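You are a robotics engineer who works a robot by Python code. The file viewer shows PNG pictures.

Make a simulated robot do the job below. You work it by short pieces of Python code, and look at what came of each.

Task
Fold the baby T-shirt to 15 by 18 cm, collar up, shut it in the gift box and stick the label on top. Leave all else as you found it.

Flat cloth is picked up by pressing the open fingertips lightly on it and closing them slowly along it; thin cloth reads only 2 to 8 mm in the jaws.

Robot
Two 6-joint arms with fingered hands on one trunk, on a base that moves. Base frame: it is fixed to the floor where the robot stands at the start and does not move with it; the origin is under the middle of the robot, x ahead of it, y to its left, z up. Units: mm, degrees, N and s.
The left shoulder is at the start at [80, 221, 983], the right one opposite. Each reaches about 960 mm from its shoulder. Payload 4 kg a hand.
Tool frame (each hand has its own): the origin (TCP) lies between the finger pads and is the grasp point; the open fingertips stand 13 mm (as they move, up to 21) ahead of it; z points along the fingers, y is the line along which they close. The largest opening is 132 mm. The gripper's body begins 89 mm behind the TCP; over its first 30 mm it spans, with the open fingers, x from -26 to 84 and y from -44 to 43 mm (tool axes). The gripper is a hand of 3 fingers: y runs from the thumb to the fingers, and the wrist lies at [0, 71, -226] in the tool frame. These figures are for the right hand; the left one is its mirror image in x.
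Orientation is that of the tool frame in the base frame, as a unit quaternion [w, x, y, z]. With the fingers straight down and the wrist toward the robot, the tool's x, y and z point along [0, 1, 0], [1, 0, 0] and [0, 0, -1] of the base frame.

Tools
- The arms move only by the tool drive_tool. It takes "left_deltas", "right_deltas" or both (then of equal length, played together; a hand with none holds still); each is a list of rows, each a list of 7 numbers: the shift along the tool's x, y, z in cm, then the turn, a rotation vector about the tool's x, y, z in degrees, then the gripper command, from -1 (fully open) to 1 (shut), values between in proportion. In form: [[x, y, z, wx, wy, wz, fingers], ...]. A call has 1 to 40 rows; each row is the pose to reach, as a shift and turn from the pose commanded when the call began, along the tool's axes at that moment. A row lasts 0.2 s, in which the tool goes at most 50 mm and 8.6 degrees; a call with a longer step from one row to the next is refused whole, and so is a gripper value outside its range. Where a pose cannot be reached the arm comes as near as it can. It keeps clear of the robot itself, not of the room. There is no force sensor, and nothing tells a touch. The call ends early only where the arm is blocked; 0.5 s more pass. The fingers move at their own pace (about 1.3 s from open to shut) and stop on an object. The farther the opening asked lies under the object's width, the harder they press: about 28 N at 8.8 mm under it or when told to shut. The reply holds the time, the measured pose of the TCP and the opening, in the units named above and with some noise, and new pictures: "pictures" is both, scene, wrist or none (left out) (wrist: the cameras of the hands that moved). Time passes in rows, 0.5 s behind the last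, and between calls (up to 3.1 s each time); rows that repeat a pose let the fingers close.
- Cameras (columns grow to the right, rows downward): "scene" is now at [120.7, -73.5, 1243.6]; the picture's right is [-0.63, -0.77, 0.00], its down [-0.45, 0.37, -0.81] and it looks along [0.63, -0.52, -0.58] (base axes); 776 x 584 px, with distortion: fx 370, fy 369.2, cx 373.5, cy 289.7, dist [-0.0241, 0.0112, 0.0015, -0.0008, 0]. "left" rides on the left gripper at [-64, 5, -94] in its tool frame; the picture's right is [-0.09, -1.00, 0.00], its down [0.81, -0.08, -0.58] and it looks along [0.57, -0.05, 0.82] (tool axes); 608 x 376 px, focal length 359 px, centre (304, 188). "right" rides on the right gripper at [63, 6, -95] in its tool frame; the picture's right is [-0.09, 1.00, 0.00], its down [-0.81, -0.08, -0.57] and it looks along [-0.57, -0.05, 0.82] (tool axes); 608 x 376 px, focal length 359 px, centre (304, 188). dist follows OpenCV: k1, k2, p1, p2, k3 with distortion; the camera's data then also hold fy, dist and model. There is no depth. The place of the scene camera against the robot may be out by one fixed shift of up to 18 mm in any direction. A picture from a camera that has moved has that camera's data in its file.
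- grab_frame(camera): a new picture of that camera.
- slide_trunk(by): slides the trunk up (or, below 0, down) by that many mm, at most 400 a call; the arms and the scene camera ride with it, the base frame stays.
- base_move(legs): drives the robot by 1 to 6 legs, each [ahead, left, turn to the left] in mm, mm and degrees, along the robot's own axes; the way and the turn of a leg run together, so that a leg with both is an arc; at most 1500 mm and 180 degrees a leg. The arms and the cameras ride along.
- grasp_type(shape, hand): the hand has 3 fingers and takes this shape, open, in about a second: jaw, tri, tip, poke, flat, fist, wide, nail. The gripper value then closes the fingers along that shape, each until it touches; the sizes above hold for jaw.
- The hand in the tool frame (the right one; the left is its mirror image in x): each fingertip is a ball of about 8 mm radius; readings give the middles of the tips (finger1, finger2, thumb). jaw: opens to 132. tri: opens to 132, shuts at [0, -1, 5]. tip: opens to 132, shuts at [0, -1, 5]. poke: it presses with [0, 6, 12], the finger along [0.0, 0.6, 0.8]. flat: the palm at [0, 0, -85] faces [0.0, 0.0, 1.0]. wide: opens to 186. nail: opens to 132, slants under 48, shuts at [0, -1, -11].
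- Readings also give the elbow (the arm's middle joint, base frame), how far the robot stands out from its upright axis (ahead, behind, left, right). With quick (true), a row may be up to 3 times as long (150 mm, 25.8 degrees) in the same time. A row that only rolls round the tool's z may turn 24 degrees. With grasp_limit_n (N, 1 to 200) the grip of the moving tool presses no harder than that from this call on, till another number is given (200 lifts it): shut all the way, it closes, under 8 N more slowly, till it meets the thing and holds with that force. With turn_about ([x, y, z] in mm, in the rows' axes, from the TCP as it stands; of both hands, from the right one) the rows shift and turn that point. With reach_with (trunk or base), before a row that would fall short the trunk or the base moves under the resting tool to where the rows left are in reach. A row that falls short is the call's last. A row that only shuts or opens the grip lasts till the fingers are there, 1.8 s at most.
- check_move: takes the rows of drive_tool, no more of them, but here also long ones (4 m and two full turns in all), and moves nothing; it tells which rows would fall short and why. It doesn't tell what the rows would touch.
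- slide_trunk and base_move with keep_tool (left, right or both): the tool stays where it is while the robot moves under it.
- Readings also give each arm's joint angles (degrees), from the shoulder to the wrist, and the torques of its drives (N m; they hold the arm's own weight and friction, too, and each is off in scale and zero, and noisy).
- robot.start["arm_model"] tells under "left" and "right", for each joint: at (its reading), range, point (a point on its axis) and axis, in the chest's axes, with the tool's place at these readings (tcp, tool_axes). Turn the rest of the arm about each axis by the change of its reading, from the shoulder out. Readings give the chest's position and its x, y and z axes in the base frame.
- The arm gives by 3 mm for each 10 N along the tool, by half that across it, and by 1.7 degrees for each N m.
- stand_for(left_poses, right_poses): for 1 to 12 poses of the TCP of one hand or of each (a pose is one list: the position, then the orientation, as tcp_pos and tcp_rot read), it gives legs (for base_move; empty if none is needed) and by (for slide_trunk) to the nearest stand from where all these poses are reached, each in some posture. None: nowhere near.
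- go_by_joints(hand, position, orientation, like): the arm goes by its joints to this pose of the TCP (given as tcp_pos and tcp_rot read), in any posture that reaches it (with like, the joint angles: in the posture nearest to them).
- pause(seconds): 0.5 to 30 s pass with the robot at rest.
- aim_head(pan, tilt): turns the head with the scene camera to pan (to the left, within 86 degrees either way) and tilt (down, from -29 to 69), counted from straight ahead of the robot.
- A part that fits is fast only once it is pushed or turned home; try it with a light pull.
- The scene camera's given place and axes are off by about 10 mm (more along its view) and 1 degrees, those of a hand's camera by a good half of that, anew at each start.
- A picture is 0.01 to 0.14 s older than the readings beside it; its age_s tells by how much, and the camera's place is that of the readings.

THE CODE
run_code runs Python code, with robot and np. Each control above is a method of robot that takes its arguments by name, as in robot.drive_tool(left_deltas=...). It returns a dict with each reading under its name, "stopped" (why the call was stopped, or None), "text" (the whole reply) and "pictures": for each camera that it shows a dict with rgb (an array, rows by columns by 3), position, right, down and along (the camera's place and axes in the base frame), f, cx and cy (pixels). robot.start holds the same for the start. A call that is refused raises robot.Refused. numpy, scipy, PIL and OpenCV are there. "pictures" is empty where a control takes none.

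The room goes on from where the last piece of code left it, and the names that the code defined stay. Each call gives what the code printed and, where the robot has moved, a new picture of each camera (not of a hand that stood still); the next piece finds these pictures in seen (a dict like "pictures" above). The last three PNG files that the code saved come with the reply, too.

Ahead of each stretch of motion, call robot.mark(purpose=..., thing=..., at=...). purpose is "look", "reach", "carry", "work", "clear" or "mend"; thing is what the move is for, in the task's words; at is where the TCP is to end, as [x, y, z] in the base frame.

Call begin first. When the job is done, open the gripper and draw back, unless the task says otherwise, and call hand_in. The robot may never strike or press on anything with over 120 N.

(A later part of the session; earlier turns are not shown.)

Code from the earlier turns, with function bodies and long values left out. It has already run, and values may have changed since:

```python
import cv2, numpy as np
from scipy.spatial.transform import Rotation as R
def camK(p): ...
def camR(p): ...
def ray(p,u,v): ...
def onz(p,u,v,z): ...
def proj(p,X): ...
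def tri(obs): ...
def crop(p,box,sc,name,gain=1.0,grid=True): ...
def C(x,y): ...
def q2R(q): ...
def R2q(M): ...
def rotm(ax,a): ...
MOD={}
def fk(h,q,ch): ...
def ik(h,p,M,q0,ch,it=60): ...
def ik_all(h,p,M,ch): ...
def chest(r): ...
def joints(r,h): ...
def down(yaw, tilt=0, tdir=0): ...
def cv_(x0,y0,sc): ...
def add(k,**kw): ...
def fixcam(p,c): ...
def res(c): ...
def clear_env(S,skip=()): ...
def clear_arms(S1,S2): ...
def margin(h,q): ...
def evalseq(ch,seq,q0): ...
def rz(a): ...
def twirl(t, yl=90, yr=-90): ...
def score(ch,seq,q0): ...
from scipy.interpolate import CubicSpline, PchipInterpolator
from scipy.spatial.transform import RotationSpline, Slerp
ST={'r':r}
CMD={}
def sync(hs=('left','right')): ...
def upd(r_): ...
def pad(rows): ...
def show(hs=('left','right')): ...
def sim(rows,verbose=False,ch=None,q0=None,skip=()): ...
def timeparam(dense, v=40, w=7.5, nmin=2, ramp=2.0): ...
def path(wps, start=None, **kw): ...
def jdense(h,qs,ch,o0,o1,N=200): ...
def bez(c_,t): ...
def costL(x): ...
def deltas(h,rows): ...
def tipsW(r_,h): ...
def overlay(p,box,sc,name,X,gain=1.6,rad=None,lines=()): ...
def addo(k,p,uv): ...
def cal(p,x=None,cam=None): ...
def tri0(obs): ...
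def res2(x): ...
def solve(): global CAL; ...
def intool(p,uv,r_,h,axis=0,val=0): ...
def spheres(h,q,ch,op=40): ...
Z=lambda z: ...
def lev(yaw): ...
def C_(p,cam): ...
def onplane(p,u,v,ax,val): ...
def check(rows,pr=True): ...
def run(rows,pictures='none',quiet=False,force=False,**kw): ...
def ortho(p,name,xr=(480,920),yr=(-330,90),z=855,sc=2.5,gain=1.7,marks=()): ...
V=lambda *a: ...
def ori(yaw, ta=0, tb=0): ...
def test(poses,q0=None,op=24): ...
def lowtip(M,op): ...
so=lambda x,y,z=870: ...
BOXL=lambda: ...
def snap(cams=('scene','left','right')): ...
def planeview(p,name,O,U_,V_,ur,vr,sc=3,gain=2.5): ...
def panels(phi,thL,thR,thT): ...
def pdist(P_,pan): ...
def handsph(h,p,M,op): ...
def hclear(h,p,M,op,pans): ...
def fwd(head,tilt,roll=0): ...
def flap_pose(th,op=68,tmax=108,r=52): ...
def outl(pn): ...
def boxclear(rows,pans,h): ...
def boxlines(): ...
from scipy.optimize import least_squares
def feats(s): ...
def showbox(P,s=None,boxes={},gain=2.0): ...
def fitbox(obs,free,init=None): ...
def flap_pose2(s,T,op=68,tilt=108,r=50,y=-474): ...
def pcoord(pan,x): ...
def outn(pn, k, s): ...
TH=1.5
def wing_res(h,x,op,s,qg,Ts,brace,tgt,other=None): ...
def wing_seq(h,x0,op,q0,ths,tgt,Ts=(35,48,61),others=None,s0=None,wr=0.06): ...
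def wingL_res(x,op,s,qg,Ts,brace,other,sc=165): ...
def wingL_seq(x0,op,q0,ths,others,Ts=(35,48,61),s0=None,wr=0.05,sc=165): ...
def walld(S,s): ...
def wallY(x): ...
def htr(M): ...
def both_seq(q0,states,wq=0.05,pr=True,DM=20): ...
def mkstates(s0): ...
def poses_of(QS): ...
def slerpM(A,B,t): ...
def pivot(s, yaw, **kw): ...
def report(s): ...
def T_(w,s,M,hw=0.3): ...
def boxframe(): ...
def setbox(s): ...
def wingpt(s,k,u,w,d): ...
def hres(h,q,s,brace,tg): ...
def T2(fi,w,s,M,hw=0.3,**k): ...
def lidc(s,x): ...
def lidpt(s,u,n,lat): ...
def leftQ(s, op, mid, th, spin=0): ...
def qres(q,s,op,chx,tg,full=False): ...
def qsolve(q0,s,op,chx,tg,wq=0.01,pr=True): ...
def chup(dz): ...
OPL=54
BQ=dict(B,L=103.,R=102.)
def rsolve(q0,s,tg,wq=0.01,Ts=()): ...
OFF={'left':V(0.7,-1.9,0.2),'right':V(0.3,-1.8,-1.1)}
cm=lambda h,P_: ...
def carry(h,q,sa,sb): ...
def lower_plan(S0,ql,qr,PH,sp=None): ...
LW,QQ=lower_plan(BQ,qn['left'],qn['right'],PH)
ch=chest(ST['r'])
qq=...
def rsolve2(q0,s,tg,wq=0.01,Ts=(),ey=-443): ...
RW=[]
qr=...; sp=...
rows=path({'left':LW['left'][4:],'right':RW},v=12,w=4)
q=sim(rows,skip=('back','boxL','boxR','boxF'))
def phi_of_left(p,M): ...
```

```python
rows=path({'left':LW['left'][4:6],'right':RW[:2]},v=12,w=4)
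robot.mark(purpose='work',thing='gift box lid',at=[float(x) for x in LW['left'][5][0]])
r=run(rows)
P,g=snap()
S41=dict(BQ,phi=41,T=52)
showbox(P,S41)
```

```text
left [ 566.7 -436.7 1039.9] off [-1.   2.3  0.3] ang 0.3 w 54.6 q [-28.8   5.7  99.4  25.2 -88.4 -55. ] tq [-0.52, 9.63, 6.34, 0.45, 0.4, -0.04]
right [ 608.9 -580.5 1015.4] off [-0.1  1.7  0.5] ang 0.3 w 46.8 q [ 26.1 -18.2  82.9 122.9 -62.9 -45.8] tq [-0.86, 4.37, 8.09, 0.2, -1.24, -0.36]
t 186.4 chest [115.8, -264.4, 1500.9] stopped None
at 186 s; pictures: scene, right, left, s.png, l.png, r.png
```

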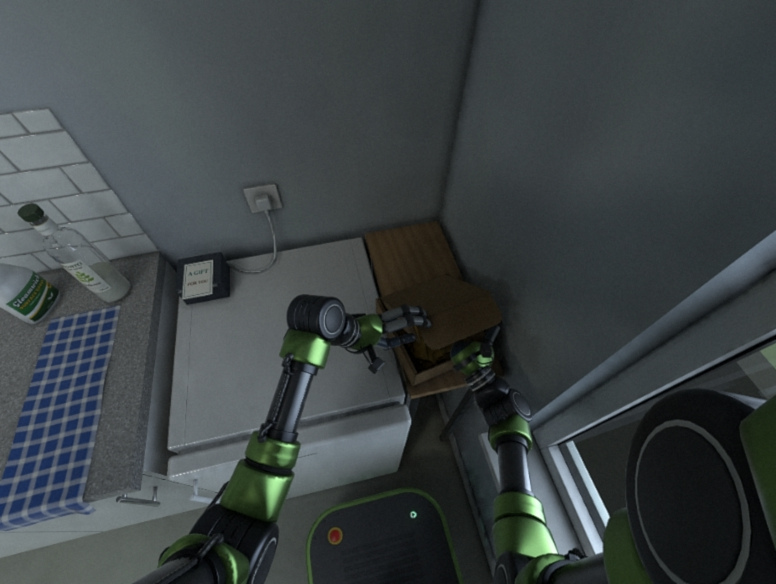

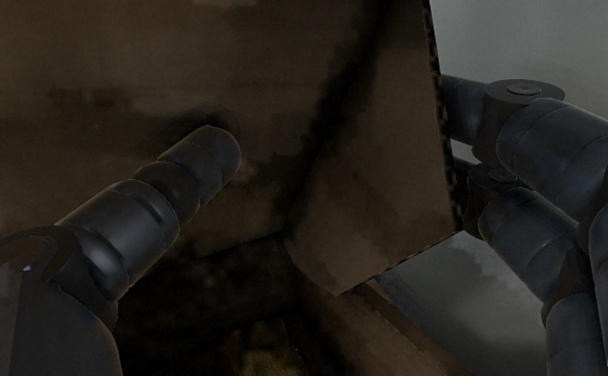

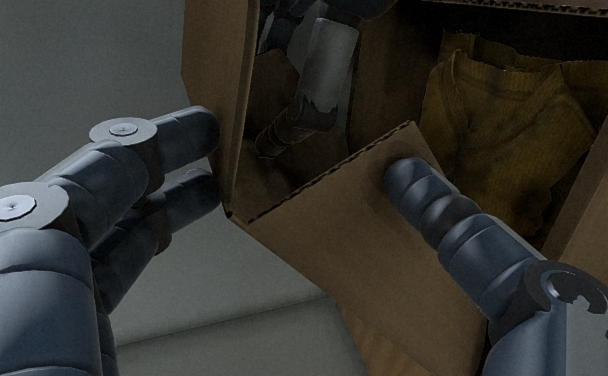

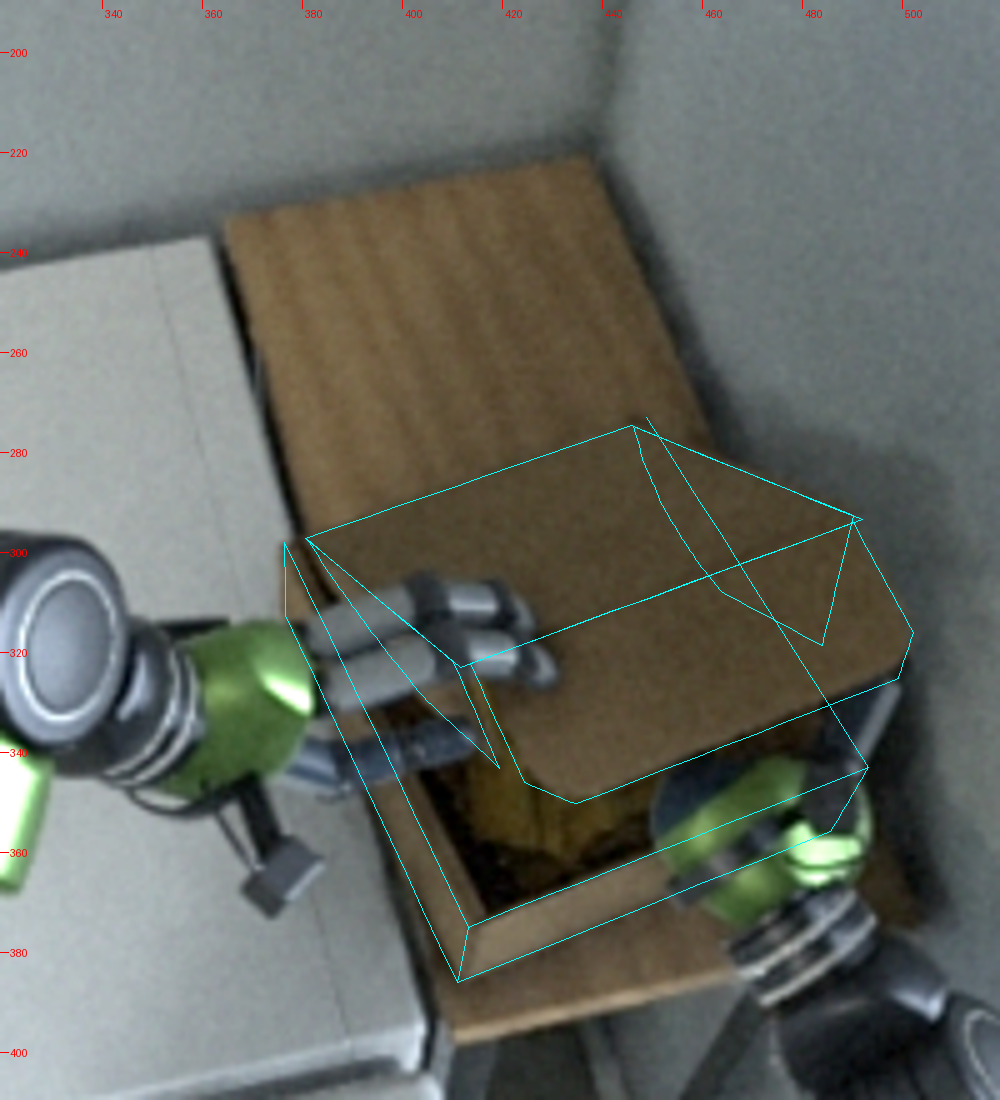

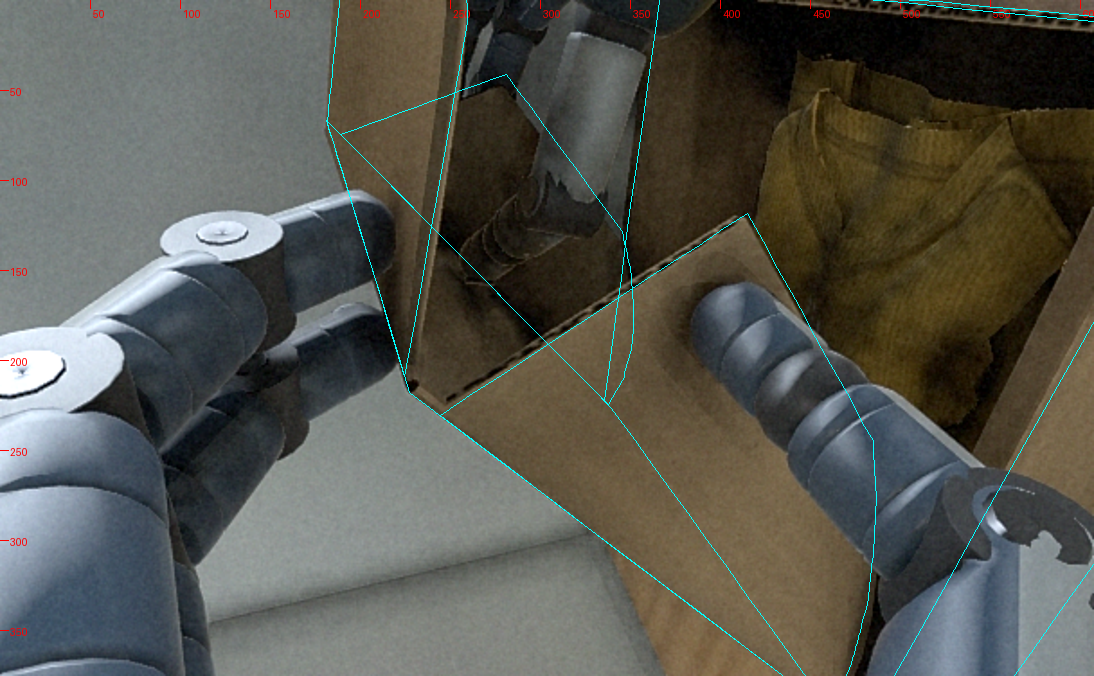

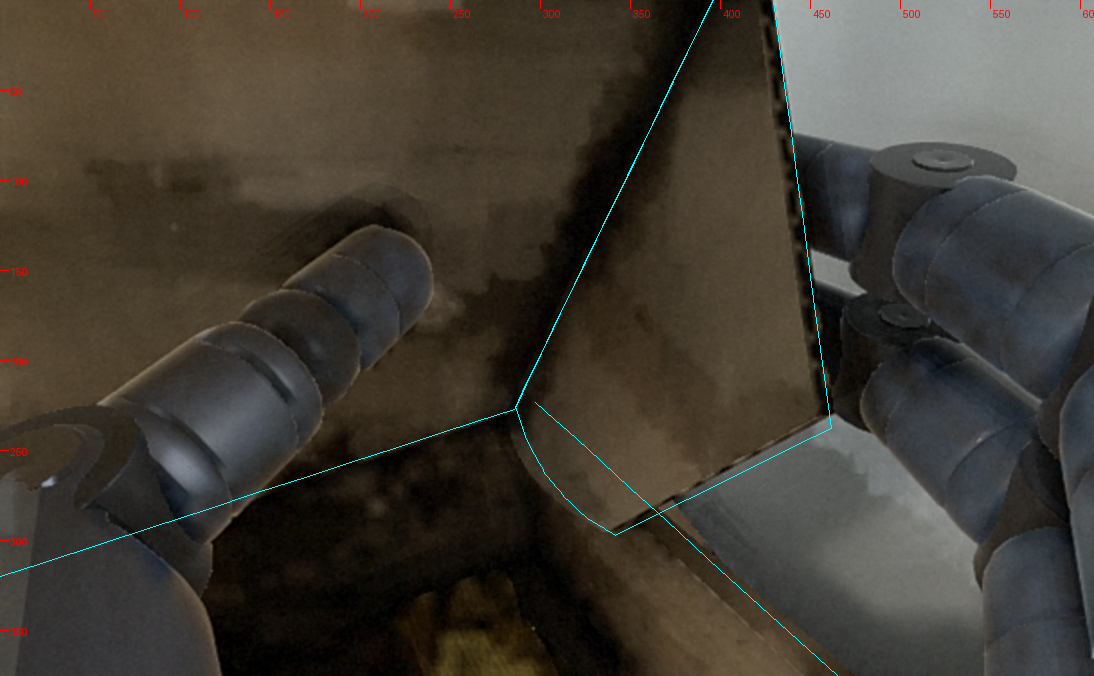

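```python
ch=chest(ST['r'])
cl=cal(P['left']); setbox(S41); o_,B_=boxframe()
for nm,uv in (('shirt front-right far',(443,32)),('front edge',(490,45)),('front edge',(545,60)),('collar shoulder R',(456,50)),('collar L',(562,66)),('right side',(425,90)),('left',(593,135))):
    print(nm,[((onz(cl,*uv,z)-o_)@B_).round() for z in (858,870,885)])
qr0=joints(ST['r'],'right')
def vpose(s,r,M,op,which,lat=0,gap=0):
    pn=setbox(s); O,a,b,_=pn['flap']; n=outn(pn,'flap',s); c=O+a*r+n*(9.5+gap)+b*lat
    return c-M@V(0,(op/2+8.3)*(1 if which=='f' else -1),5)
s20=dict(BQ,phi=20.,T=108.,L=88,R=88)
seeds=[qr0,np.array([10,0,110,0,80,0.]),np.array([10,0,110,160,-80,-160.]),np.array([10,0,110,-160,-80,160.]),np.array([10,-10,100,90,-20,90.]),np.array([10,-10,100,-90,20,-90.]),np.array([10,-10,100,90,20,90.]),np.array([10,-10,100,30,-20,140.])]
for roll,which in((0,'t'),(180,'f')):
  for hd in(-20,-8,8,20):
    M=fwd(hd,55,roll); p=vpose(s20,37,M,34,which); sols=[]
    for sd in seeds:
        q_,e=ik('right',p,M,sd,ch)
        if e<0.5 and not any(np.abs(q_-x).max()<3 for x in sols): sols.append(q_)
    print(roll,hd,p.round(),[(x.round().tolist(),fk('right',x,ch)[2][2].round().tolist()) for x in sols])
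```

```text
shirt front-right far [array([-190.,  -87.,  -68.]), array([-192.,  -73.,  -56.]), array([-194.,  -55.,  -41.])]
front edge [array([-188.,  -35.,  -68.]), array([-190.,  -23.,  -56.]), array([-192.,   -9.,  -41.])]
front edge [array([-187.,   11.,  -68.]), array([-189.,   19.,  -56.]), array([-191.,   31.,  -41.])]
collar shoulder R [array([-179.,  -67.,  -68.]), array([-182.,  -54.,  -56.]), array([-184.,  -37.,  -41.])]
collar L [array([-186.,   22.,  -68.]), array([-188.,   31.,  -56.]), array([-190.,   41.,  -41.])]
right side [array([-140.,  -92.,  -68.]), array([-145.,  -77.,  -56.]), array([-150.,  -59.,  -41.])]
left [array([-156.,   55.,  -68.]), array([-159.,   62.,  -56.]), array([-164.,   70.,  -41.])]
0 -20 [ 540. -528.  986.] [([-3.0, -26.0, 127.0, -6.0, -87.0, 21.0], [62.0, -490.0, 1147.0])]
0 -8 [ 540. -526.  986.] [([5.0, -27.0, 127.0, -1.0, -85.0, 2.0], [56.0, -472.0, 1150.0])]
0 8 [ 540. -523.  986.] [([15.0, -26.0, 127.0, 6.0, -87.0, -23.0], [67.0, -451.0, 1147.0])]
0 20 [ 540. -521.  986.] [([21.0, -23.0, 125.0, 10.0, -90.0, -41.0], [86.0, -444.0, 1142.0])]
180 -20 [ 540. -528.  986.] [([-15.0, -35.0, 112.0, 64.0, 39.0, 118.0], [14.0, -531.0, 1172.0])]
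180 -8 [ 540. -526.  986.] [([3.0, -37.0, 113.0, 12.0, 20.0, 169.0], [-4.0, -472.0, 1179.0])]
180 8 [ 540. -523.  986.] [([28.0, -35.0, 112.0, 114.0, -41.0, 64.0], [32.0, -398.0, 1171.0]), ([28.0, -35.0, 112.0, -66.0, 41.0, -116.0], [32.0, -398.0, 1171.0])]
180 20 [ 540. -521.  986.] [([39.0, -30.0, 109.0, 102.0, -61.0, 75.0], [74.0, -388.0, 1157.0]), ([39.0, -30.0, 109.0, -78.0, 61.0, -105.0], [74.0, -389.0, 1157.0])]
at 186 s; pictures: none, as the robot has not moved
```

```python
def lsq(f,n=6,h=0.05,nfev=60):
    return least_squares(f,np.zeros(n),max_nfev=nfev,jac=lambda dx:np.array([(f(dx+h*e)-f(dx-h*e))/(2*h) for e in np.eye(n)]).T)
def blocker(q0,op,tip,lat=0,zz=-12,gap=0.5,s=None,pr=True,M0=None):
    s=s or dict(BQ,phi=30.,L=88,R=88,T=52)
    def f(dx,full=False):
        q=q0+dx; p,M,_,_=fk('left',q,ch); pn=setbox(s); o,B=boxframe(); S,N=handsph('left',p,M,op); N=np.array(N); t=(S[N==tip+'tip',:3][0]-o)@B
        rest=N!=tip+'tip'; mg=np.where(N==tip+'_0',0.5,6); rg=MOD['left']['rng']
        out=np.r_[2*(t[0]-10.5-gap),0.2*(t[1]-lat),0.5*(t[2]-zz),np.minimum(0,walld(S,s)-mg)*rest,np.minimum(0,pdist(S[:,:3],pn['lid'])-S[:,3]-mg-1.5)*rest,np.minimum(0,S[:,2]-S[:,3]-862),
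            0.6*np.minimum(0,np.minimum(q-rg[:,0],rg[:,1]-q)-8),0.3*min(0,q[2]-32),0.03*np.degrees(R.from_matrix(M0.T@M).as_rotvec())]
        if full: return p,M,t
        return out
    r=lsq(f); q=q0+r.x; p,M,t=f(r.x,True)
    if pr: print(op,tip,round(r.cost,1),p.round(),htr(M).round(),q.round(),t.round(1))
    return q
M0=fwd(-75,50,0); qs,_=ik('left',V(750,-480,940),fwd(-60,45,0),joints(ST['r'],'left'),ch)
for op in(54,20,90):
    for tip in('th','f1'):
        blocker(qs,op,tip,M0=M0)
# right: rolling path
def tuck(M,op,lat,seq,s0=BQ):
    out=[]
    for ph,T,r_,gap in seq:
        s=dict(s0,phi=float(ph),T=float(T),L=88,R=88); p=vpose(s,r_,M,op,'t',lat,gap); pn=setbox(s); S,N=handsph('right',p,M,op); N=np.array(N); wd=walld(S,s)
        d=lambda m,k:round(float((pdist(S[m,:3],pn[k])-S[m,3]-1.5).min()),1)
        fm=np.array([n[0]=='f' for n in N]); tm=np.array([n[:2]=='th' and n!='thtip' for n in N])
        o,B=boxframe(); tipf=(pn['flap'][0]+67*pn['flap'][1]-o)@B
        print(ph,T,p.round(1),'fing-lid',d(fm,'lid'),'fing-flap',d(fm,'flap'),'thlink-flap',d(tm,'flap'),'walls',round(wd.min(),1),N[wd.argmin()],'f u',round(lidc(s,S[N=='f1tip',:3][0])[0]),'tip',tipf[[0,2]].round(1)); out.append((p,M,op))
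    return out
for tl,op in((55,34),(50,36),(45,38)):
    print(tl,op); tk=tuck(fwd(8.2,tl,0),op,-5,[(24,52,46,0),(23,66,44,0),(22,80,41.5,0),(21,95,39,0),(20,108,37,0),(16.5,106,37,0),(13,102,37,0)])
```

```text
54 th 330.9 [ 773. -460.  926.] [-23.  34. -37.] [-33.  49.  23.  24. -69.  33.] [  8.5  21.2 -20.1]
54 f1 38.6 [ 714. -465.  912.] [-67.  48. -74.] [-25.  42.  25.  51. -79.  -0.] [11.6 22.7 -1.5]
20 th 271.1 [ 761. -477.  922.] [-30.  38. -32.] [-34.  47.  25.  21. -70.  24.] [  9.7  12.2 -17.1]
20 f1 217.9 [ 734. -451.  920.] [-47.  29. -29.] [-32.  50.  21.  16. -83.   7.] [11.  25.1 -0.2]
90 th 308.7 [ 785. -469.  939.] [-15.  40. -25.] [-36.  49.  26.  15. -67.  35.] [  7.7  11.3 -22.2]
90 f1 463.5 [ 742. -483.  934.] [-44.  34.  14.] [-39.  50.  25. -10. -79. -13.] [ 10.3 -38.3  30.6]
55 34
24 52 [ 512.8 -532.  1023.8] fing-lid 22.0 fing-flap 22.0 thlink-flap 1.7 walls 70.0 thtip f u 241 tip [-255.6   56. ]
23 66 [ 517.6 -531.3 1010.5] fing-lid 10.3 fing-flap 10.3 thlink-flap 3.5 walls 55.9 thtip f u 231 tip [-246.9   38.3]
22 80 [ 524.7 -530.3 1000. ] fing-lid 0.8 fing-flap 0.8 thlink-flap 5.0 walls 43.8 thtip f u 220 tip [-234.8   23.7]
21 95 [ 533.4 -529.   991.8] fing-lid -1.1 fing-flap 0.8 thlink-flap 6.1 walls 34.3 thtip f u 209 tip [-219.2   12.6]
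20 108 [ 541.1 -527.9  986.5] fing-lid 0.3 fing-flap 8.4 thlink-flap 6.6 walls 27.9 th_0 f u 200 tip [-204.4    6.6]
16.5 106 [ 538.  -528.3  973.7] fing-lid -0.7 fing-flap 9.2 thlink-flap 6.6 walls 15.9 th_0 f u 198 tip [-206.7   -5.9]
13 102 [ 534.4 -528.9  961.1] fing-lid -1.8 fing-flap 8.9 thlink-flap 6.6 walls 3.7 thtip f u 198 tip [-210.7  -18.6]
50 36
24 52 [ 515.4 -531.6 1023.6] fing-lid 18.8 fing-flap 18.8 thlink-flap 2.4 walls 70.0 thtip f u 236 tip [-255.6   56. ]
23 66 [ 520.3 -530.9 1010.3] fing-lid 7.4 fing-flap 7.4 thlink-flap 4.1 walls 55.9 thtip f u 226 tip [-246.9   38.3]
22 80 [ 527.4 -529.9  999.7] fing-lid 0.3 fing-flap 0.3 thlink-flap 5.4 walls 43.8 thtip f u 215 tip [-234.8   23.7]
21 95 [ 536.1 -528.6  991.5] fing-lid -0.4 fing-flap 4.4 thlink-flap 6.3 walls 34.3 thtip f u 204 tip [-219.2   12.6]
20 108 [ 543.8 -527.5  986.2] fing-lid 0.8 fing-flap 12.8 thlink-flap 6.6 walls 28.6 th_0 f u 195 tip [-204.4    6.6]
16.5 106 [ 540.7 -528.   973.5] fing-lid -0.4 fing-flap 13.7 thlink-flap 6.6 walls 16.1 thtip f u 193 tip [-206.7   -5.9]
13 102 [ 537.  -528.5  960.9] fing-lid -1.8 fing-flap 13.4 thlink-flap 6.6 walls 3.7 thtip f u 193 tip [-210.7  -18.6]
45 38
24 52 [ 518.1 -531.2 1023.1] fing-lid 15.7 fing-flap 15.7 thlink-flap 3.0 walls 70.0 thtip f u 231 tip [-255.6   56. ]
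23 66 [ 522.9 -530.5 1009.8] fing-lid 5.0 fing-flap 5.0 thlink-flap 4.6 walls 55.9 thtip f u 221 tip [-246.9   38.3]
22 80 [ 530.  -529.5  999.2] fing-lid 0.5 fing-flap 1.5 thlink-flap 5.8 walls 43.8 thtip f u 210 tip [-234.8   23.7]
21 95 [ 538.7 -528.2  991. ] fing-lid -0.3 fing-flap 8.6 thlink-flap 6.4 walls 34.3 thtip f u 199 tip [-219.2   12.6]
20 108 [ 546.4 -527.1  985.7] fing-lid 0.9 fing-flap 17.4 thlink-flap 6.5 walls 28.9 thtip f u 190 tip [-204.4    6.6]
16.5 106 [ 543.3 -527.6  973. ] fing-lid -0.7 fing-flap 18.3 thlink-flap 6.5 walls 16.1 thtip f u 188 tip [-206.7   -5.9]
13 102 [ 539.7 -528.1  960.4] fing-lid -2.4 fing-flap 18.0 thlink-flap 6.5 walls 3.7 thtip f u 188 tip [-210.7  -18.6]
at 186 s; pictures: none, as the robot has not moved
```

```python
ch0=chest(ST['r']); print(ch0)
import copy
for dz in(0,-60):
  ch=copy.deepcopy(ch0)
  try: ch[0][2]+=dz
  except Exception as e: print(e)
  for lat in(45,65):
    print('dz',dz,'lat',lat)
    for op,tip,sd in((54,'f1',(-67,48,-74)),(54,'f1',(-80,45,-30)),(54,'th',(-70,40,0)),(20,'f1',(-67,48,-60)),(20,'th',(-70,40,0))):
        qs,_=ik('left',V(735,-430,925),fwd(*sd),joints(ST['r'],'left'),ch)
        blocker(qs,op,tip,lat=lat,M0=M0,s=dict(BQ,phi=27.,L=88,R=88,T=52))
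ch=ch0
```

```text
(array([ 115.8, -264.4, 1500.9]), array([[ 1.,  0.,  0.],
       [-0.,  1., -0.],
       [-0.,  0.,  1.]]))
dz 0 lat 45
54 f1 27.6 [ 712. -454.  910.] [-67.  53. -79.] [-23.  38.  29.  57. -79.  -2.] [12.2 37.3 -3.7]
54 f1 2.4 [ 749. -414.  897.] [-72.  42.   3.] [-28.  39.  36.  -0. -73. -45.] [11.5 46.4 -9.2]
54 th 0.4 [ 735. -469.  941.] [-91.  44.  17.] [-31.  42.  38.  -1. -68. -72.] [ 11.  45. -12.]
20 f1 21.1 [ 729. -452.  911.] [-56.  54. -69.] [-25.  32.  41.  52. -73.   3.] [11.7 35.2 -3.9]
20 th 2.0 [ 742. -449.  935.] [-90.  67.  10.] [-22.  40.  31.  27. -56. -85.] [11.3 46.2 -9.3]
dz 0 lat 65
54 f1 44.3 [ 709. -436.  914.] [-71.  49. -85.] [-21.  38.  29.  57. -85.   3.] [12.7 55.4 -4.4]
54 f1 0.4 [ 732. -396.  899.] [-65.  32. -13.] [-28.  41.  36.   2. -88. -26.] [ 11.   64.7 -11.9]
54 th 0.4 [ 733. -447.  943.] [-92.  48.  15.] [-28.  38.  45.   3. -70. -75.] [ 11.   65.1 -12. ]
20 f1 58.6 [ 726. -437.  913.] [-62.  56. -81.] [-21.  34.  33.  62. -78.  -1.] [12.5 52.2 -3.7]
20 th 1.8 [ 740. -431.  935.] [-92.  62.   7.] [-21.  39.  35.  22. -63. -82.] [11.3 66.  -9.5]
dz -60 lat 45
54 f1 34.7 [ 710. -445.  913.] [-80.  55. -90.] [-20.  41.  32.  61. -95.   2.] [12.4 42.8 -6.2]
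54 f1 1.0 [ 749. -413.  902.] [-78.  31.  -2.] [-29.  45.  40.  -6. -92. -46.] [ 11.2  45.4 -10.3]
54 th 0.5 [ 734. -467.  942.] [-89.  47.  19.] [-30.  36.  58.   1. -79. -73.] [ 11.1  44.9 -12. ]
20 f1 21.0 [ 728. -450.  911.] [-54.  52. -66.] [-25.  27.  61.  47. -82.  16.] [11.7 37.7 -3.4]
20 th 1.7 [ 743. -450.  935.] [-91.  64.   7.] [-23.  36.  49.  22. -72. -77.] [11.3 45.8 -9.7]
dz -60 lat 65
54 f1 41.7 [ 709. -440.  913.] [-76.  52. -89.] [-20.  36.  43.  59. -95.  10.] [12.6 50.1 -5.9]
54 f1 0.3 [ 735. -395.  898.] [-71.  33. -13.] [-27.  38.  51.   2. -99. -32.] [ 11.   64.9 -11.9]
54 th 0.4 [ 731. -446.  943.] [-89.  50.  19.] [-27.  32.  63.   4. -79. -75.] [ 11.   65.1 -12. ]
20 f1 76.7 [ 725. -432.  917.] [-72.  58. -88.] [-18.  34.  42.  64. -92.   6.] [12.4 56.1 -0.9]
20 th 1.0 [ 741. -431.  934.] [-95.  63.   4.] [-21.  37.  49.  21. -77. -78.] [ 11.2  66.  -10.4]
at 186 s; pictures: none, as the robot has not moved
```

```python
ch=chest(ST['r'])
def qof(h,pose,q0): return ik(h,np.array(pose[0])-OFF[h],pose[1],q0,ch)[0]
def pose(h,q,op): p,M,_,_=fk(h,q,ch); return (p+OFF[h],M,op)
qr=qof('right',CMD['right'],joints(ST['r'],'right')); ql=qof('left',CMD['left'],joints(ST['r'],'left'))
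s41=dict(BQ,phi=41.,T=60.); s35=dict(BQ,phi=35.,T=60.)
qr35=rsolve2(carry('right',qr,s41,s35),dict(s35,T=50.),T2(0,24,183,fwd(-18,102,96),0.25,om=0.5),wq=0.02,Ts=(55,))
ql35=qsolve(carry('left',ql,s41,s35),s35,OPL,ch,dict(w=47.5,s=174.5,sw=0.5,gr=-1,gf=-1),wq=0.05)
p,M,_,_=fk('right',qr35,ch); S,N=handsph('right',p,M,48); wd=walld(S,s35); print('walls',wd.min(),N[wd.argmin()],hclear('right',p,M,48,setbox(dict(s35,T=52.))))
# released
s34=dict(BQ,phi=34.,T=60.,L=87.,R=87.)
ql34=qsolve(carry('left',ql35,s35,s34),s34,OPL,ch,dict(w=46,s=174.5,sw=0.5,gr=-1,gf=-1,gap=5),wq=0.05)
qr34=rsolve2(carry('right',qr35,s35,s34),dict(s34,T=50.),T2(0,25,186,fwd(-22,102,96),0.15,om=3,gap=2.5),wq=0.02,Ts=(55,))
s25=dict(s34,phi=25.)
ql25=qsolve(carry('left',ql34,s34,s25),s25,OPL,ch,dict(w=44,s=174.5,sw=0.5,gr=-1,gf=-1,gap=5),wq=0.05)
p,M,_,_=fk('left',ql25,ch); S,N=handsph('left',p,M,OPL); wd=walld(S,s25); print('left walls',wd.min(),N[wd.argmin()])
```

```text
2.4 [ 599. -581. 1001.] [-19. 109.  97.] [ 26. -16.  74. 129. -70. -52.] f(184,25) d[-0.  3.] th(157,-39,2) wall 18 [ 134. -456. 1130.]
54 0.0 [ 556. -439. 1022.] [-86.  69.   6.] [-31.   3. 100.  21. -82. -57.] th(175,47,-0.0) rear[210.9   8.5  63.1] front[228.9  -7.1  65.7] gf-1.0 r13
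walls 8.132457110281678 brk {'lid': (2.4, 'thtip'), 'wL': (62.8, 'th_2'), 'wR': (0.5, 'f1tip'), 'flap': (5.3, 'cam'), 'wall': (27, 'f1_2')}
54 0.7 [ 553. -425. 1020.] [-85.  63.   7.] [-32.   3. 103.  15. -88. -55.] th(176,46,-0.1) rear[210.4   8.4  74. ] front[228.5  -7.1  76.7] gf-1.4 r13
11.8 [ 598. -591.  999.] [-22. 109.  96.] [ 26. -16.  74. 131. -68. -55.] f(187,27) d[2. 3.] th(157,-50,2) wall 14 [ 134. -457. 1130.]
54 0.3 [ 541. -427.  993.] [-81.  62.  19.] [-36.  -2. 104.   7. -77. -56.] th(175,44,-0.0) rear[211.2   8.5  72.9] front[228.9  -7.3  76.2] gf-1.1 r13
left walls 26.94184726503501 thtip
at 186 s; pictures: none, as the robot has not moved
```

```python
LAT=15.; MT=fwd(8.2,48,0); OPT=36.5
s25t=dict(s25,T=52.)
pT=vpose(s25t,46,MT,OPT,'t',LAT,14)
qT,e=ik('right',pT,MT,np.array([15,-26,127,6,-87,-23.]),ch); print(qT.round(),e,fk('right',qT,ch)[2][2].round())
def trajopt(h,qa,qb,K,resf,init=None,ws=0.25,it=25,wl=0.03):
    Q=np.array([qa+(qb-qa)*t for t in np.linspace(0,1,K+2)]) if init is None else np.array(init)
    def allres(Q): return [resf(Q[k],k/(K+1)) for k in range(1,K+1)]
    def feat(q): p,M,pts,_=fk(h,q,ch); return np.r_[p,p-100*M[:,2],p+60*M[:,0],0.8*q]
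    def cost(Q):
        F=np.array([feat(q) for q in Q]); return sum((r_**2).sum() for r_ in allres(Q))+((ws*np.diff(F,2,axis=0))**2).sum()+((wl*np.diff(F,1,axis=0))**2).sum()
    D2=np.diff(np.eye(K+2),2,axis=0)*ws; D1=np.diff(np.eye(K+2),1,axis=0)*wl; D=np.vstack([D2,D1]); A=D.T@D; lam=0.05; c=cost(Q)
    for _ in range(it):
        F=np.array([feat(q) for q in Q]); JF=[np.array([(feat(q+0.05*e)-feat(q-0.05*e))/0.1 for e in np.eye(6)]).T for q in Q]; AF=A@F
        H=np.zeros((6*K,6*K)); g_=np.zeros(6*K)
        for k in range(1,K+1):
            t=k/(K+1); r_=resf(Q[k],t); J=np.array([(resf(Q[k]+0.05*e,t)-resf(Q[k]-0.05*e,t))/0.1 for e in np.eye(6)]).T; sl=slice(6*k-6,6*k)
            H[sl,sl]+=J.T@J; g_[sl]+=J.T@r_+JF[k].T@AF[k]
            for j in range(1,K+1):
                if A[k,j]: H[sl,6*j-6:6*j]+=A[k,j]*JF[k].T@JF[j]
        for _2 in range(8):
            Qn=Q.copy(); Qn[1:-1]-=np.linalg.solve(H+lam*np.eye(6*K),g_).reshape(K,6); cn=cost(Qn)
            if cn<c: lam/=2; break
            lam*=4
        if cn>=c: break
        dc=c-cn; Q,c=Qn,cn
        if dc<0.2: break
    print('cost',round(c,1)); return Q
def phi_t(t): return float(np.interp(t,[0,0.55,1],[34,34,25]))
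def op_t(t): return float(np.interp(t,[0,0.4,0.8,1],[48,48,OPT,OPT]))
def res_out(q,t,full=False):
    s=dict(s34,phi=phi_t(t),T=53.); p,M,pts,_=fk('right',q,ch); op=op_t(t); pn=setbox(s); S,N=handsph('right',p,M,op); A=spheres('right',q,ch,op); rg=MOD['right']['rng']
    m=np.interp(t,[0,0.25,0.5,0.85,1],[3,9,15,15,12]); d={k:pdist(S[:,:3],pn[k])-S[:,3] for k in('lid','wR','flap')}; wd=walld(S,s); wl_=A[:,1]-A[:,3]-wallY(A[:,0])
    if full: return p,M,{k:round(float(v.min())) for k,v in d.items()},round(wd.min()),round(wl_.min()),pts[2].round(),pts[4].round()
    return np.r_[np.minimum(0,d['lid']-m),np.minimum(0,d['wR']-m),np.minimum(0,d['flap']-m),np.minimum(0,wd-m-4),np.minimum(0,wl_-np.interp(t,[0,0.3],[15,22])),1.5*max(0,pts[2][1]+448),np.minimum(0,np.minimum(q-rg[:,0],rg[:,1]-q)-8),0.3*min(0,abs(q[4])-25)]
p0,M0_,_,_=fk('right',qr34,ch)
way=[(p0,M0_),(p0+V(-45,5,-8),fwd(-28,106,92)),(p0+V(-115,35,-6),fwd(-25,95,70)),(V(470,-530,1020),fwd(-8,70,30)),(pT,MT)]
K=16; tt=np.linspace(0,1,K+2); tw=[0,.2,.5,.75,1]; Pw=PchipInterpolator(tw,np.array([w[0] for w in way]))(tt); Mw=Slerp(tw,R.from_matrix([w[1] for w in way]))(tt).as_matrix()
init=[qr34]
for p,M in zip(Pw[1:],Mw[1:]): init.append(ik('right',p,M,init[-1],ch)[0])
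print(init[-1].round())
QO=trajopt('right',qr34,qT,K,res_out,init=init)
for q,t in zip(QO,tt):
    p,M,d,wd,wl_,el,wr=res_out(q,t,True); print(round(t,2),p.round(),htr(M).round(),q.round(),d,wd,wl_,el,wr)
```

```text
[  12.  -26.  138.    3. -105.  -20.] 0.00019612855862495083 [  67. -458. 1146.]
[  12.  -26.  138.    3. -105.  -20.]
cost 72.6
0.0 [ 598. -591.  999.] [-22. 109.  96.] [ 26. -16.  74. 131. -68. -55.] {'lid': 2, 'wR': 3, 'flap': 4} 8 14 [ 134. -457. 1130.] [ 376. -579.  918.]
0.06 [ 581. -595.  999.] [-28. 109.  90.] [ 22. -19.  78. 138. -58. -66.] {'lid': 13, 'wR': 4, 'flap': 11} 17 15 [ 110. -451. 1135.] [ 361. -557.  924.]
0.12 [ 566. -592.  998.] [-32. 109.  87.] [ 19. -22.  81. 143. -52. -73.] {'lid': 22, 'wR': 7, 'flap': 13} 26 20 [  90. -450. 1140.] [ 346. -540.  929.]
0.18 [ 553. -586.  995.] [-33. 107.  85.] [ 16. -25.  84. 146. -48. -75.] {'lid': 32, 'wR': 18, 'flap': 10} 35 27 [  71. -449. 1146.] [ 332. -528.  935.]
0.24 [ 540. -576.  993.] [-32. 104.  85.] [ 14. -28.  88. 146. -44. -74.] {'lid': 40, 'wR': 30, 'flap': 9} 38 36 [  51. -449. 1153.] [ 316. -518.  945.]
0.29 [ 528. -565.  990.] [-31.  99.  84.] [ 12. -32.  92. 144. -39. -69.] {'lid': 49, 'wR': 44, 'flap': 10} 40 47 [  29. -448. 1163.] [ 300. -511.  961.]
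0.35 [ 517. -554.  988.] [-29.  94.  83.] [ 11. -36.  98. 138. -34. -62.] {'lid': 58, 'wR': 59, 'flap': 11} 43 57 [   7. -448. 1175.] [ 286. -505.  981.]
0.41 [ 505. -543.  988.] [-28.  89.  81.] [ 10. -39. 104. 127. -29. -50.] {'lid': 65, 'wR': 74, 'flap': 13} 46 67 [ -13. -448. 1187.] [ 273. -501. 1004.]
0.47 [ 494. -533.  990.] [-26.  84.  77.] [  9. -42. 109. 112. -25. -35.] {'lid': 72, 'wR': 88, 'flap': 15} 49 76 [ -30. -448. 1199.] [ 264. -498. 1028.]
0.53 [ 485. -525.  993.] [-24.  81.  73.] [  8. -45. 114.  92. -24. -18.] {'lid': 79, 'wR': 100, 'flap': 17} 53 82 [ -44. -448. 1209.] [ 257. -496. 1051.]
0.59 [ 476. -520.  997.] [-23.  78.  66.] [  8. -47. 119.  71. -25.  -1.] {'lid': 82, 'wR': 110, 'flap': 17} 59 87 [ -55. -448. 1218.] [ 254. -495. 1074.]
0.65 [ 470. -516. 1003.] [-22.  75.  58.] [  8. -49. 123.  51. -30.  13.] {'lid': 80, 'wR': 117, 'flap': 18} 66 90 [ -62. -448. 1225.] [ 255. -495. 1099.]
0.71 [ 466. -515. 1010.] [-20.  71.  48.] [  8. -49. 129.  34. -39.  22.] {'lid': 76, 'wR': 120, 'flap': 20} 73 93 [ -64. -448. 1227.] [ 262. -496. 1127.]
0.76 [ 465. -516. 1017.] [-18.  67.  37.] [  8. -48. 134.  22. -52.  24.] {'lid': 69, 'wR': 118, 'flap': 18} 80 95 [ -58. -448. 1222.] [ 276. -498. 1158.]
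0.82 [ 468. -517. 1024.] [-15.  62.  25.] [  8. -45. 137.  15. -67.  19.] {'lid': 61, 'wR': 112, 'flap': 16} 86 95 [ -42. -448. 1207.] [ 297. -503. 1186.]
0.88 [ 477. -517. 1030.] [-10.  57.  15.] [ 10. -39. 140.  10. -83.  10.] {'lid': 50, 'wR': 104, 'flap': 14} 88 88 [ -13. -448. 1187.] [ 324. -510. 1210.]
0.94 [ 492. -515. 1035.] [-2. 52.  7.] [ 11. -33. 140.   6. -95.  -4.] {'lid': 39, 'wR': 97, 'flap': 13} 88 79 [  24. -451. 1165.] [ 355. -519. 1229.]
1.0 [ 509. -512. 1040.] [ 8. 48.  0.] [  12.  -26.  138.    3. -105.  -20.] {'lid': 34, 'wR': 98, 'flap': 15} 87 69 [  67. -458. 1146.] [ 389. -530. 1244.]
at 186 s; pictures: none, as the robot has not moved
```

```python
def lq(ph):
    t=(34-ph)/9.; a=carry('left',ql34,s34,dict(s34,phi=ph)); b=carry('left',ql25,s25,dict(s34,phi=ph)); return a*(1-t)+b*t
Lp=[pose('left',ql35,OPL),pose('left',ql34,OPL)]+[pose('left',lq(phi_t(t)),OPL) for t in tt[1:]]
Rp=[pose('right',qr35,48),pose('right',qr34,48)]+[pose('right',q,op_t(t)) for q,t in zip(QO[1:],tt[1:])]
rows=path({'left':Lp,'right':Rp},v=18,w=6.5)
q=sim(rows,skip=('back','boxL','boxR','boxF')); print(check(rows))
```

```text
n 29 {'err': (np.float64(0.0), 28, 'right'), 'arms': ((43, 'finger-finger'), 28), 'left': ((93, 'hand-boxL'), 27), 'left_m': (27.4, 3), 'right': ((-7, 'hand-boxF'), 2), 'right_m': (7.4, 23)} {'left': [-36.0, -1.0, 103.0, 7.0, -77.0, -56.0], 'right': [12.0, -25.0, 138.0, 3.0, -105.0, -20.0]}
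right hand would fall short: row 7, 8, 9, 10, 11, 12, 13, 14, 15, 16, 17, 18, 19, 20, 21, 22, 23, 24, 25, 26, 27, 28, 29 (row 7: the arm would meet the robot's body; short by 19.0 mm and 3.0 degrees; another posture of the arm reaches the last pose; with reach_with the robot looks for a place from which the rows are in reach)
left fingertips at the last pose, as now bent (base frame): [[521.0, -449.0, 1016.0], [544.0, -449.0, 1023.0], [550.0, -413.0, 961.0]]
right fingertips at the last pose, as now bent (base frame): [[531.0, -497.0, 1059.0], [536.0, -521.0, 1059.0], [490.0, -516.0, 1011.0]]
False
at 186 s; pictures: scene
```

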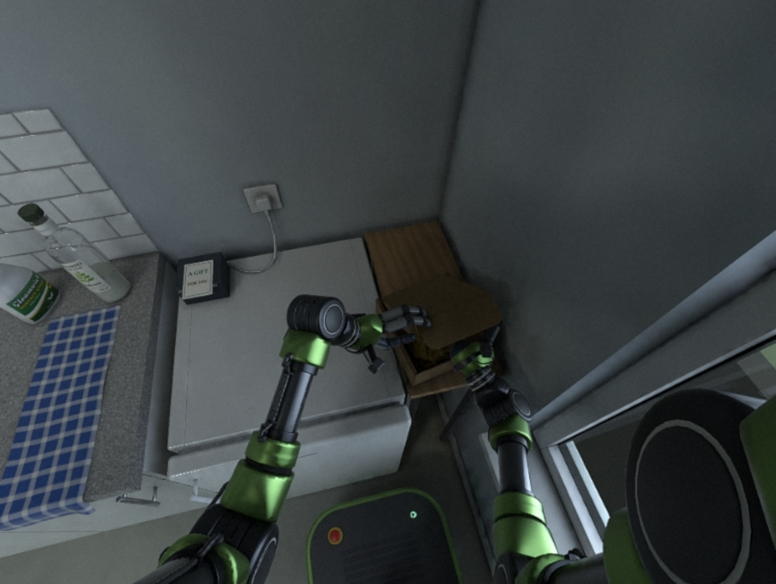

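```python
import re
q0=joints(ST['r'],'right')
def probe(qs):
    rows={'right':[(lambda x:(x[0],x[1],48))(fk('right',q,ch)) for q in qs]}
    c=robot.check_move(right_deltas=deltas('right',rows['right'])); m=re.search(r'\(row (\d+): ([^;]*)',c['text'])
    return (int(m.group(1)),m.group(2)) if m else None
for q2,q4 in((-20,90),(-26,95),(-32,100),(-40,110),(-48,125)):
    qa=np.array([-10,-18,83,123,-63,-46.]); qb=np.array([-10,q2,q4,123,-63,-46.])
    qs=[q0+(qa-q0)*t for t in(.25,.5,.75,1)]+[qa+(qb-qa)*t for t in(.33,.66,1)]+[qb+np.array([d,0,0,0,0,0]) for d in np.arange(1.5,48,1.5)]
    r_=probe(qs)
    if r_: qq=qs[r_[0]-1]; print(q2,r_,qq.round(1),fk('right',qq,ch)[2][2].round())
    else: print(q2,'free')
```

```text
-20 free
-26 (25, "the arm would meet the robot's body") [ 17. -26.  95. 123. -63. -46.] [  68. -446. 1147.]
-32 (23, "the arm would meet the robot's body") [ 14. -32. 100. 123. -63. -46.] [  31. -443. 1163.]
-40 (22, "the arm would meet the robot's body") [ 12.5 -40.  110.  123.  -63.  -46. ] [ -15. -437. 1189.]
-48 (25, "the arm would meet the robot's body") [ 17. -48. 125. 123. -63. -46.] [ -50. -409. 1222.]
at 186 s; pictures: scene
```

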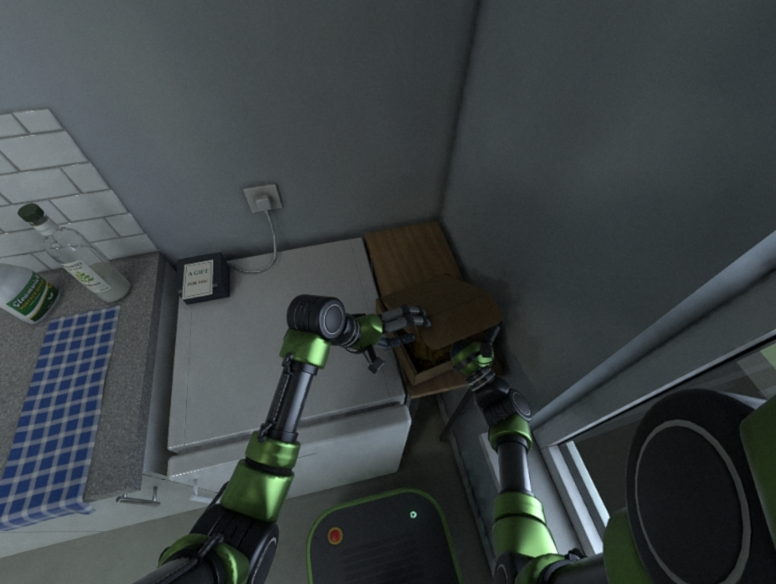

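```python
MT=fwd(4,50,0); OPT=36.
pT=vpose(s25t,46,MT,OPT,'t',LAT,14)
qT,e=ik('right',pT,MT,qT,ch); print(qT.round(),e,fk('right',qT,ch)[2][2].round())
_ro=res_out
def res_out2(q,t):
    el=fk('right',q,ch)[2][2]; return np.r_[_ro(q,t),2.0*max(0,el[1]-np.interp(el[0],[80,115],[-459,-447]))]
init=QO.copy(); init[-1]=qT
QO=trajopt('right',qr34,qT,K,res_out2,init=init)
for q,t in zip(QO,tt):
    p,M,d,wd,wl_,el,wr=res_out(q,t,True); print(round(t,2),p.round(),htr(M).round(),q.round(),d,wd,wl_,el,wr)
Rp=[pose('right',qr35,48),pose('right',qr34,48)]+[pose('right',q,op_t(t)) for q,t in zip(QO[1:],tt[1:])]
rows=path({'left':Lp,'right':Rp},v=18,w=6.5)
q=sim(rows,skip=('back','boxL','boxR','boxF')); print(check(rows))
```

```text
[  10.  -28.  139.    3. -102.  -14.] 0.002705795831333812 [  54. -459. 1151.]
cost 76.9
0.0 [ 598. -591.  999.] [-22. 109.  96.] [ 26. -16.  74. 131. -68. -55.] {'lid': 2, 'wR': 3, 'flap': 4} 8 14 [ 134. -457. 1130.] [ 376. -579.  918.]
0.06 [ 582. -595.  999.] [-29. 110.  92.] [ 21. -19.  77. 141. -58. -67.] {'lid': 11, 'wR': 4, 'flap': 10} 16 16 [ 111. -454. 1134.] [ 363. -553.  921.]
0.12 [ 566. -592.  998.] [-34. 108.  91.] [ 16. -22.  80. 150. -52. -75.] {'lid': 20, 'wR': 6, 'flap': 14} 25 21 [  90. -456. 1139.] [ 349. -532.  927.]
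0.18 [ 551. -584.  997.] [-35. 105.  91.] [ 11. -26.  84. 156. -47. -78.] {'lid': 29, 'wR': 19, 'flap': 12} 38 31 [  67. -459. 1146.] [ 333. -516.  936.]
0.24 [ 537. -572.  995.] [-34. 101.  91.] [  9. -30.  89. 156. -42. -75.] {'lid': 38, 'wR': 35, 'flap': 9} 48 42 [  42. -460. 1156.] [ 314. -506.  951.]
0.29 [ 523. -559.  993.] [-32.  96.  90.] [  8. -34.  95. 152. -37. -69.] {'lid': 47, 'wR': 52, 'flap': 10} 52 54 [  17. -460. 1168.] [ 295. -501.  971.]
0.35 [ 510. -546.  993.] [-29.  91.  88.] [  7. -38. 101. 143. -31. -60.] {'lid': 55, 'wR': 70, 'flap': 11} 55 66 [  -7. -459. 1182.] [ 279. -497.  994.]
0.41 [ 498. -533.  995.] [-27.  86.  84.] [  6. -42. 107. 130. -26. -47.] {'lid': 62, 'wR': 86, 'flap': 13} 57 77 [ -27. -459. 1195.] [ 265. -495. 1018.]
0.47 [ 486. -522.  999.] [-25.  83.  79.] [  6. -45. 112. 112. -23. -33.] {'lid': 70, 'wR': 101, 'flap': 16} 61 86 [ -43. -459. 1207.] [ 256. -493. 1040.]
0.53 [ 477. -514. 1003.] [-23.  80.  73.] [  5. -47. 116.  92. -23. -17.] {'lid': 77, 'wR': 114, 'flap': 19} 66 92 [ -56. -459. 1218.] [ 249. -492. 1062.]
0.59 [ 470. -508. 1009.] [-21.  78.  66.] [  5. -49. 121.  71. -24.  -1.] {'lid': 80, 'wR': 123, 'flap': 19} 72 97 [ -65. -459. 1227.] [ 246. -491. 1084.]
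0.65 [ 465. -505. 1015.] [-19.  76.  57.] [  5. -50. 125.  51. -29.  12.] {'lid': 81, 'wR': 129, 'flap': 16} 78 100 [ -72. -459. 1233.] [ 247. -491. 1107.]
0.71 [ 462. -504. 1022.] [-18.  73.  47.] [  5. -51. 130.  34. -37.  20.] {'lid': 78, 'wR': 130, 'flap': 15} 84 103 [ -73. -459. 1234.] [ 254. -492. 1133.]
0.76 [ 464. -506. 1028.] [-16.  70.  35.] [  5. -49. 134.  21. -49.  22.] {'lid': 72, 'wR': 126, 'flap': 15} 89 104 [ -67. -459. 1229.] [ 268. -493. 1160.]
0.82 [ 469. -508. 1033.] [-13.  66.  23.] [  5. -46. 138.  13. -63.  18.] {'lid': 63, 'wR': 119, 'flap': 15} 92 101 [ -52. -459. 1215.] [ 289. -496. 1186.]
0.88 [ 480. -511. 1038.] [-9. 61. 13.] [  6. -41. 140.   7. -76.  10.] {'lid': 53, 'wR': 110, 'flap': 14} 92 97 [ -27. -460. 1195.] [ 315. -500. 1207.]
0.94 [ 493. -513. 1040.] [-4. 56.  4.] [  8. -35. 140.   4. -89.  -1.] {'lid': 42, 'wR': 102, 'flap': 15} 90 90 [   9. -459. 1172.] [ 346. -508. 1225.]
1.0 [ 508. -513. 1040.] [ 4. 50. -0.] [  10.  -28.  139.    3. -102.  -14.] {'lid': 35, 'wR': 97, 'flap': 15} 87 76 [  54. -459. 1151.] [ 381. -522. 1240.]
n 29 {'err': (np.float64(0.0), 28, 'right'), 'arms': ((45, 'finger-finger'), 28), 'left': ((93, 'hand-boxL'), 27), 'left_m': (27.4, 3), 'right': ((-7, 'hand-boxF'), 2), 'right_m': (7.1, 24)} {'left': [-36.0, -1.0, 103.0, 7.0, -77.0, -56.0], 'right': [11.0, -28.0, 139.0, 3.0, -101.0, -15.0]}
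True
at 186 s; pictures: scene
```

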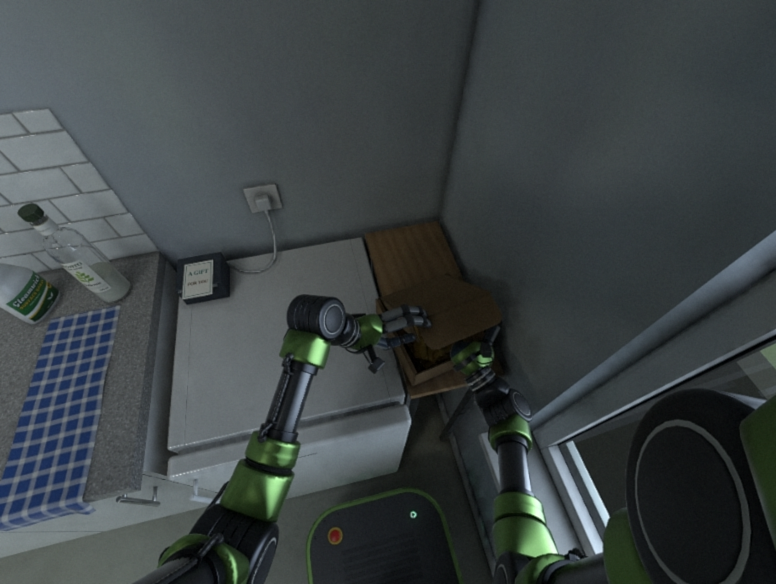

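```python
rows=path({'left':Lp[:2],'right':Rp[:2]},v=9,w=4)
robot.mark(purpose='work',thing='gift box lid',at=[float(x) for x in Lp[1][0]])
r=run(rows)
P,g=snap()
showbox(P,dict(s34,T=52))
```

```text
left [ 553.  -425.6 1021. ] off [-0.7  0.9  0.4] ang 0.2 w 53.7 q [-32.1   2.6 103.5  15.1 -87.7 -55. ] tq [1.07, 9.35, 6.42, -0.05, 0.18, 0.04]
right [ 598.1 -591.9  999. ] off [-0.3  1.2  0.9] ang 0.4 w 48.5 q [ 26.5 -15.8  74.6 130.  -67.7 -54.4] tq [0.01, 4.43, 6.83, 0.22, -0.77, -0.11]
t 188.3 chest [115.3, -264.6, 1500.9] stopped None
at 188 s; pictures: scene, right, left, s.png, l.png, r.png
```

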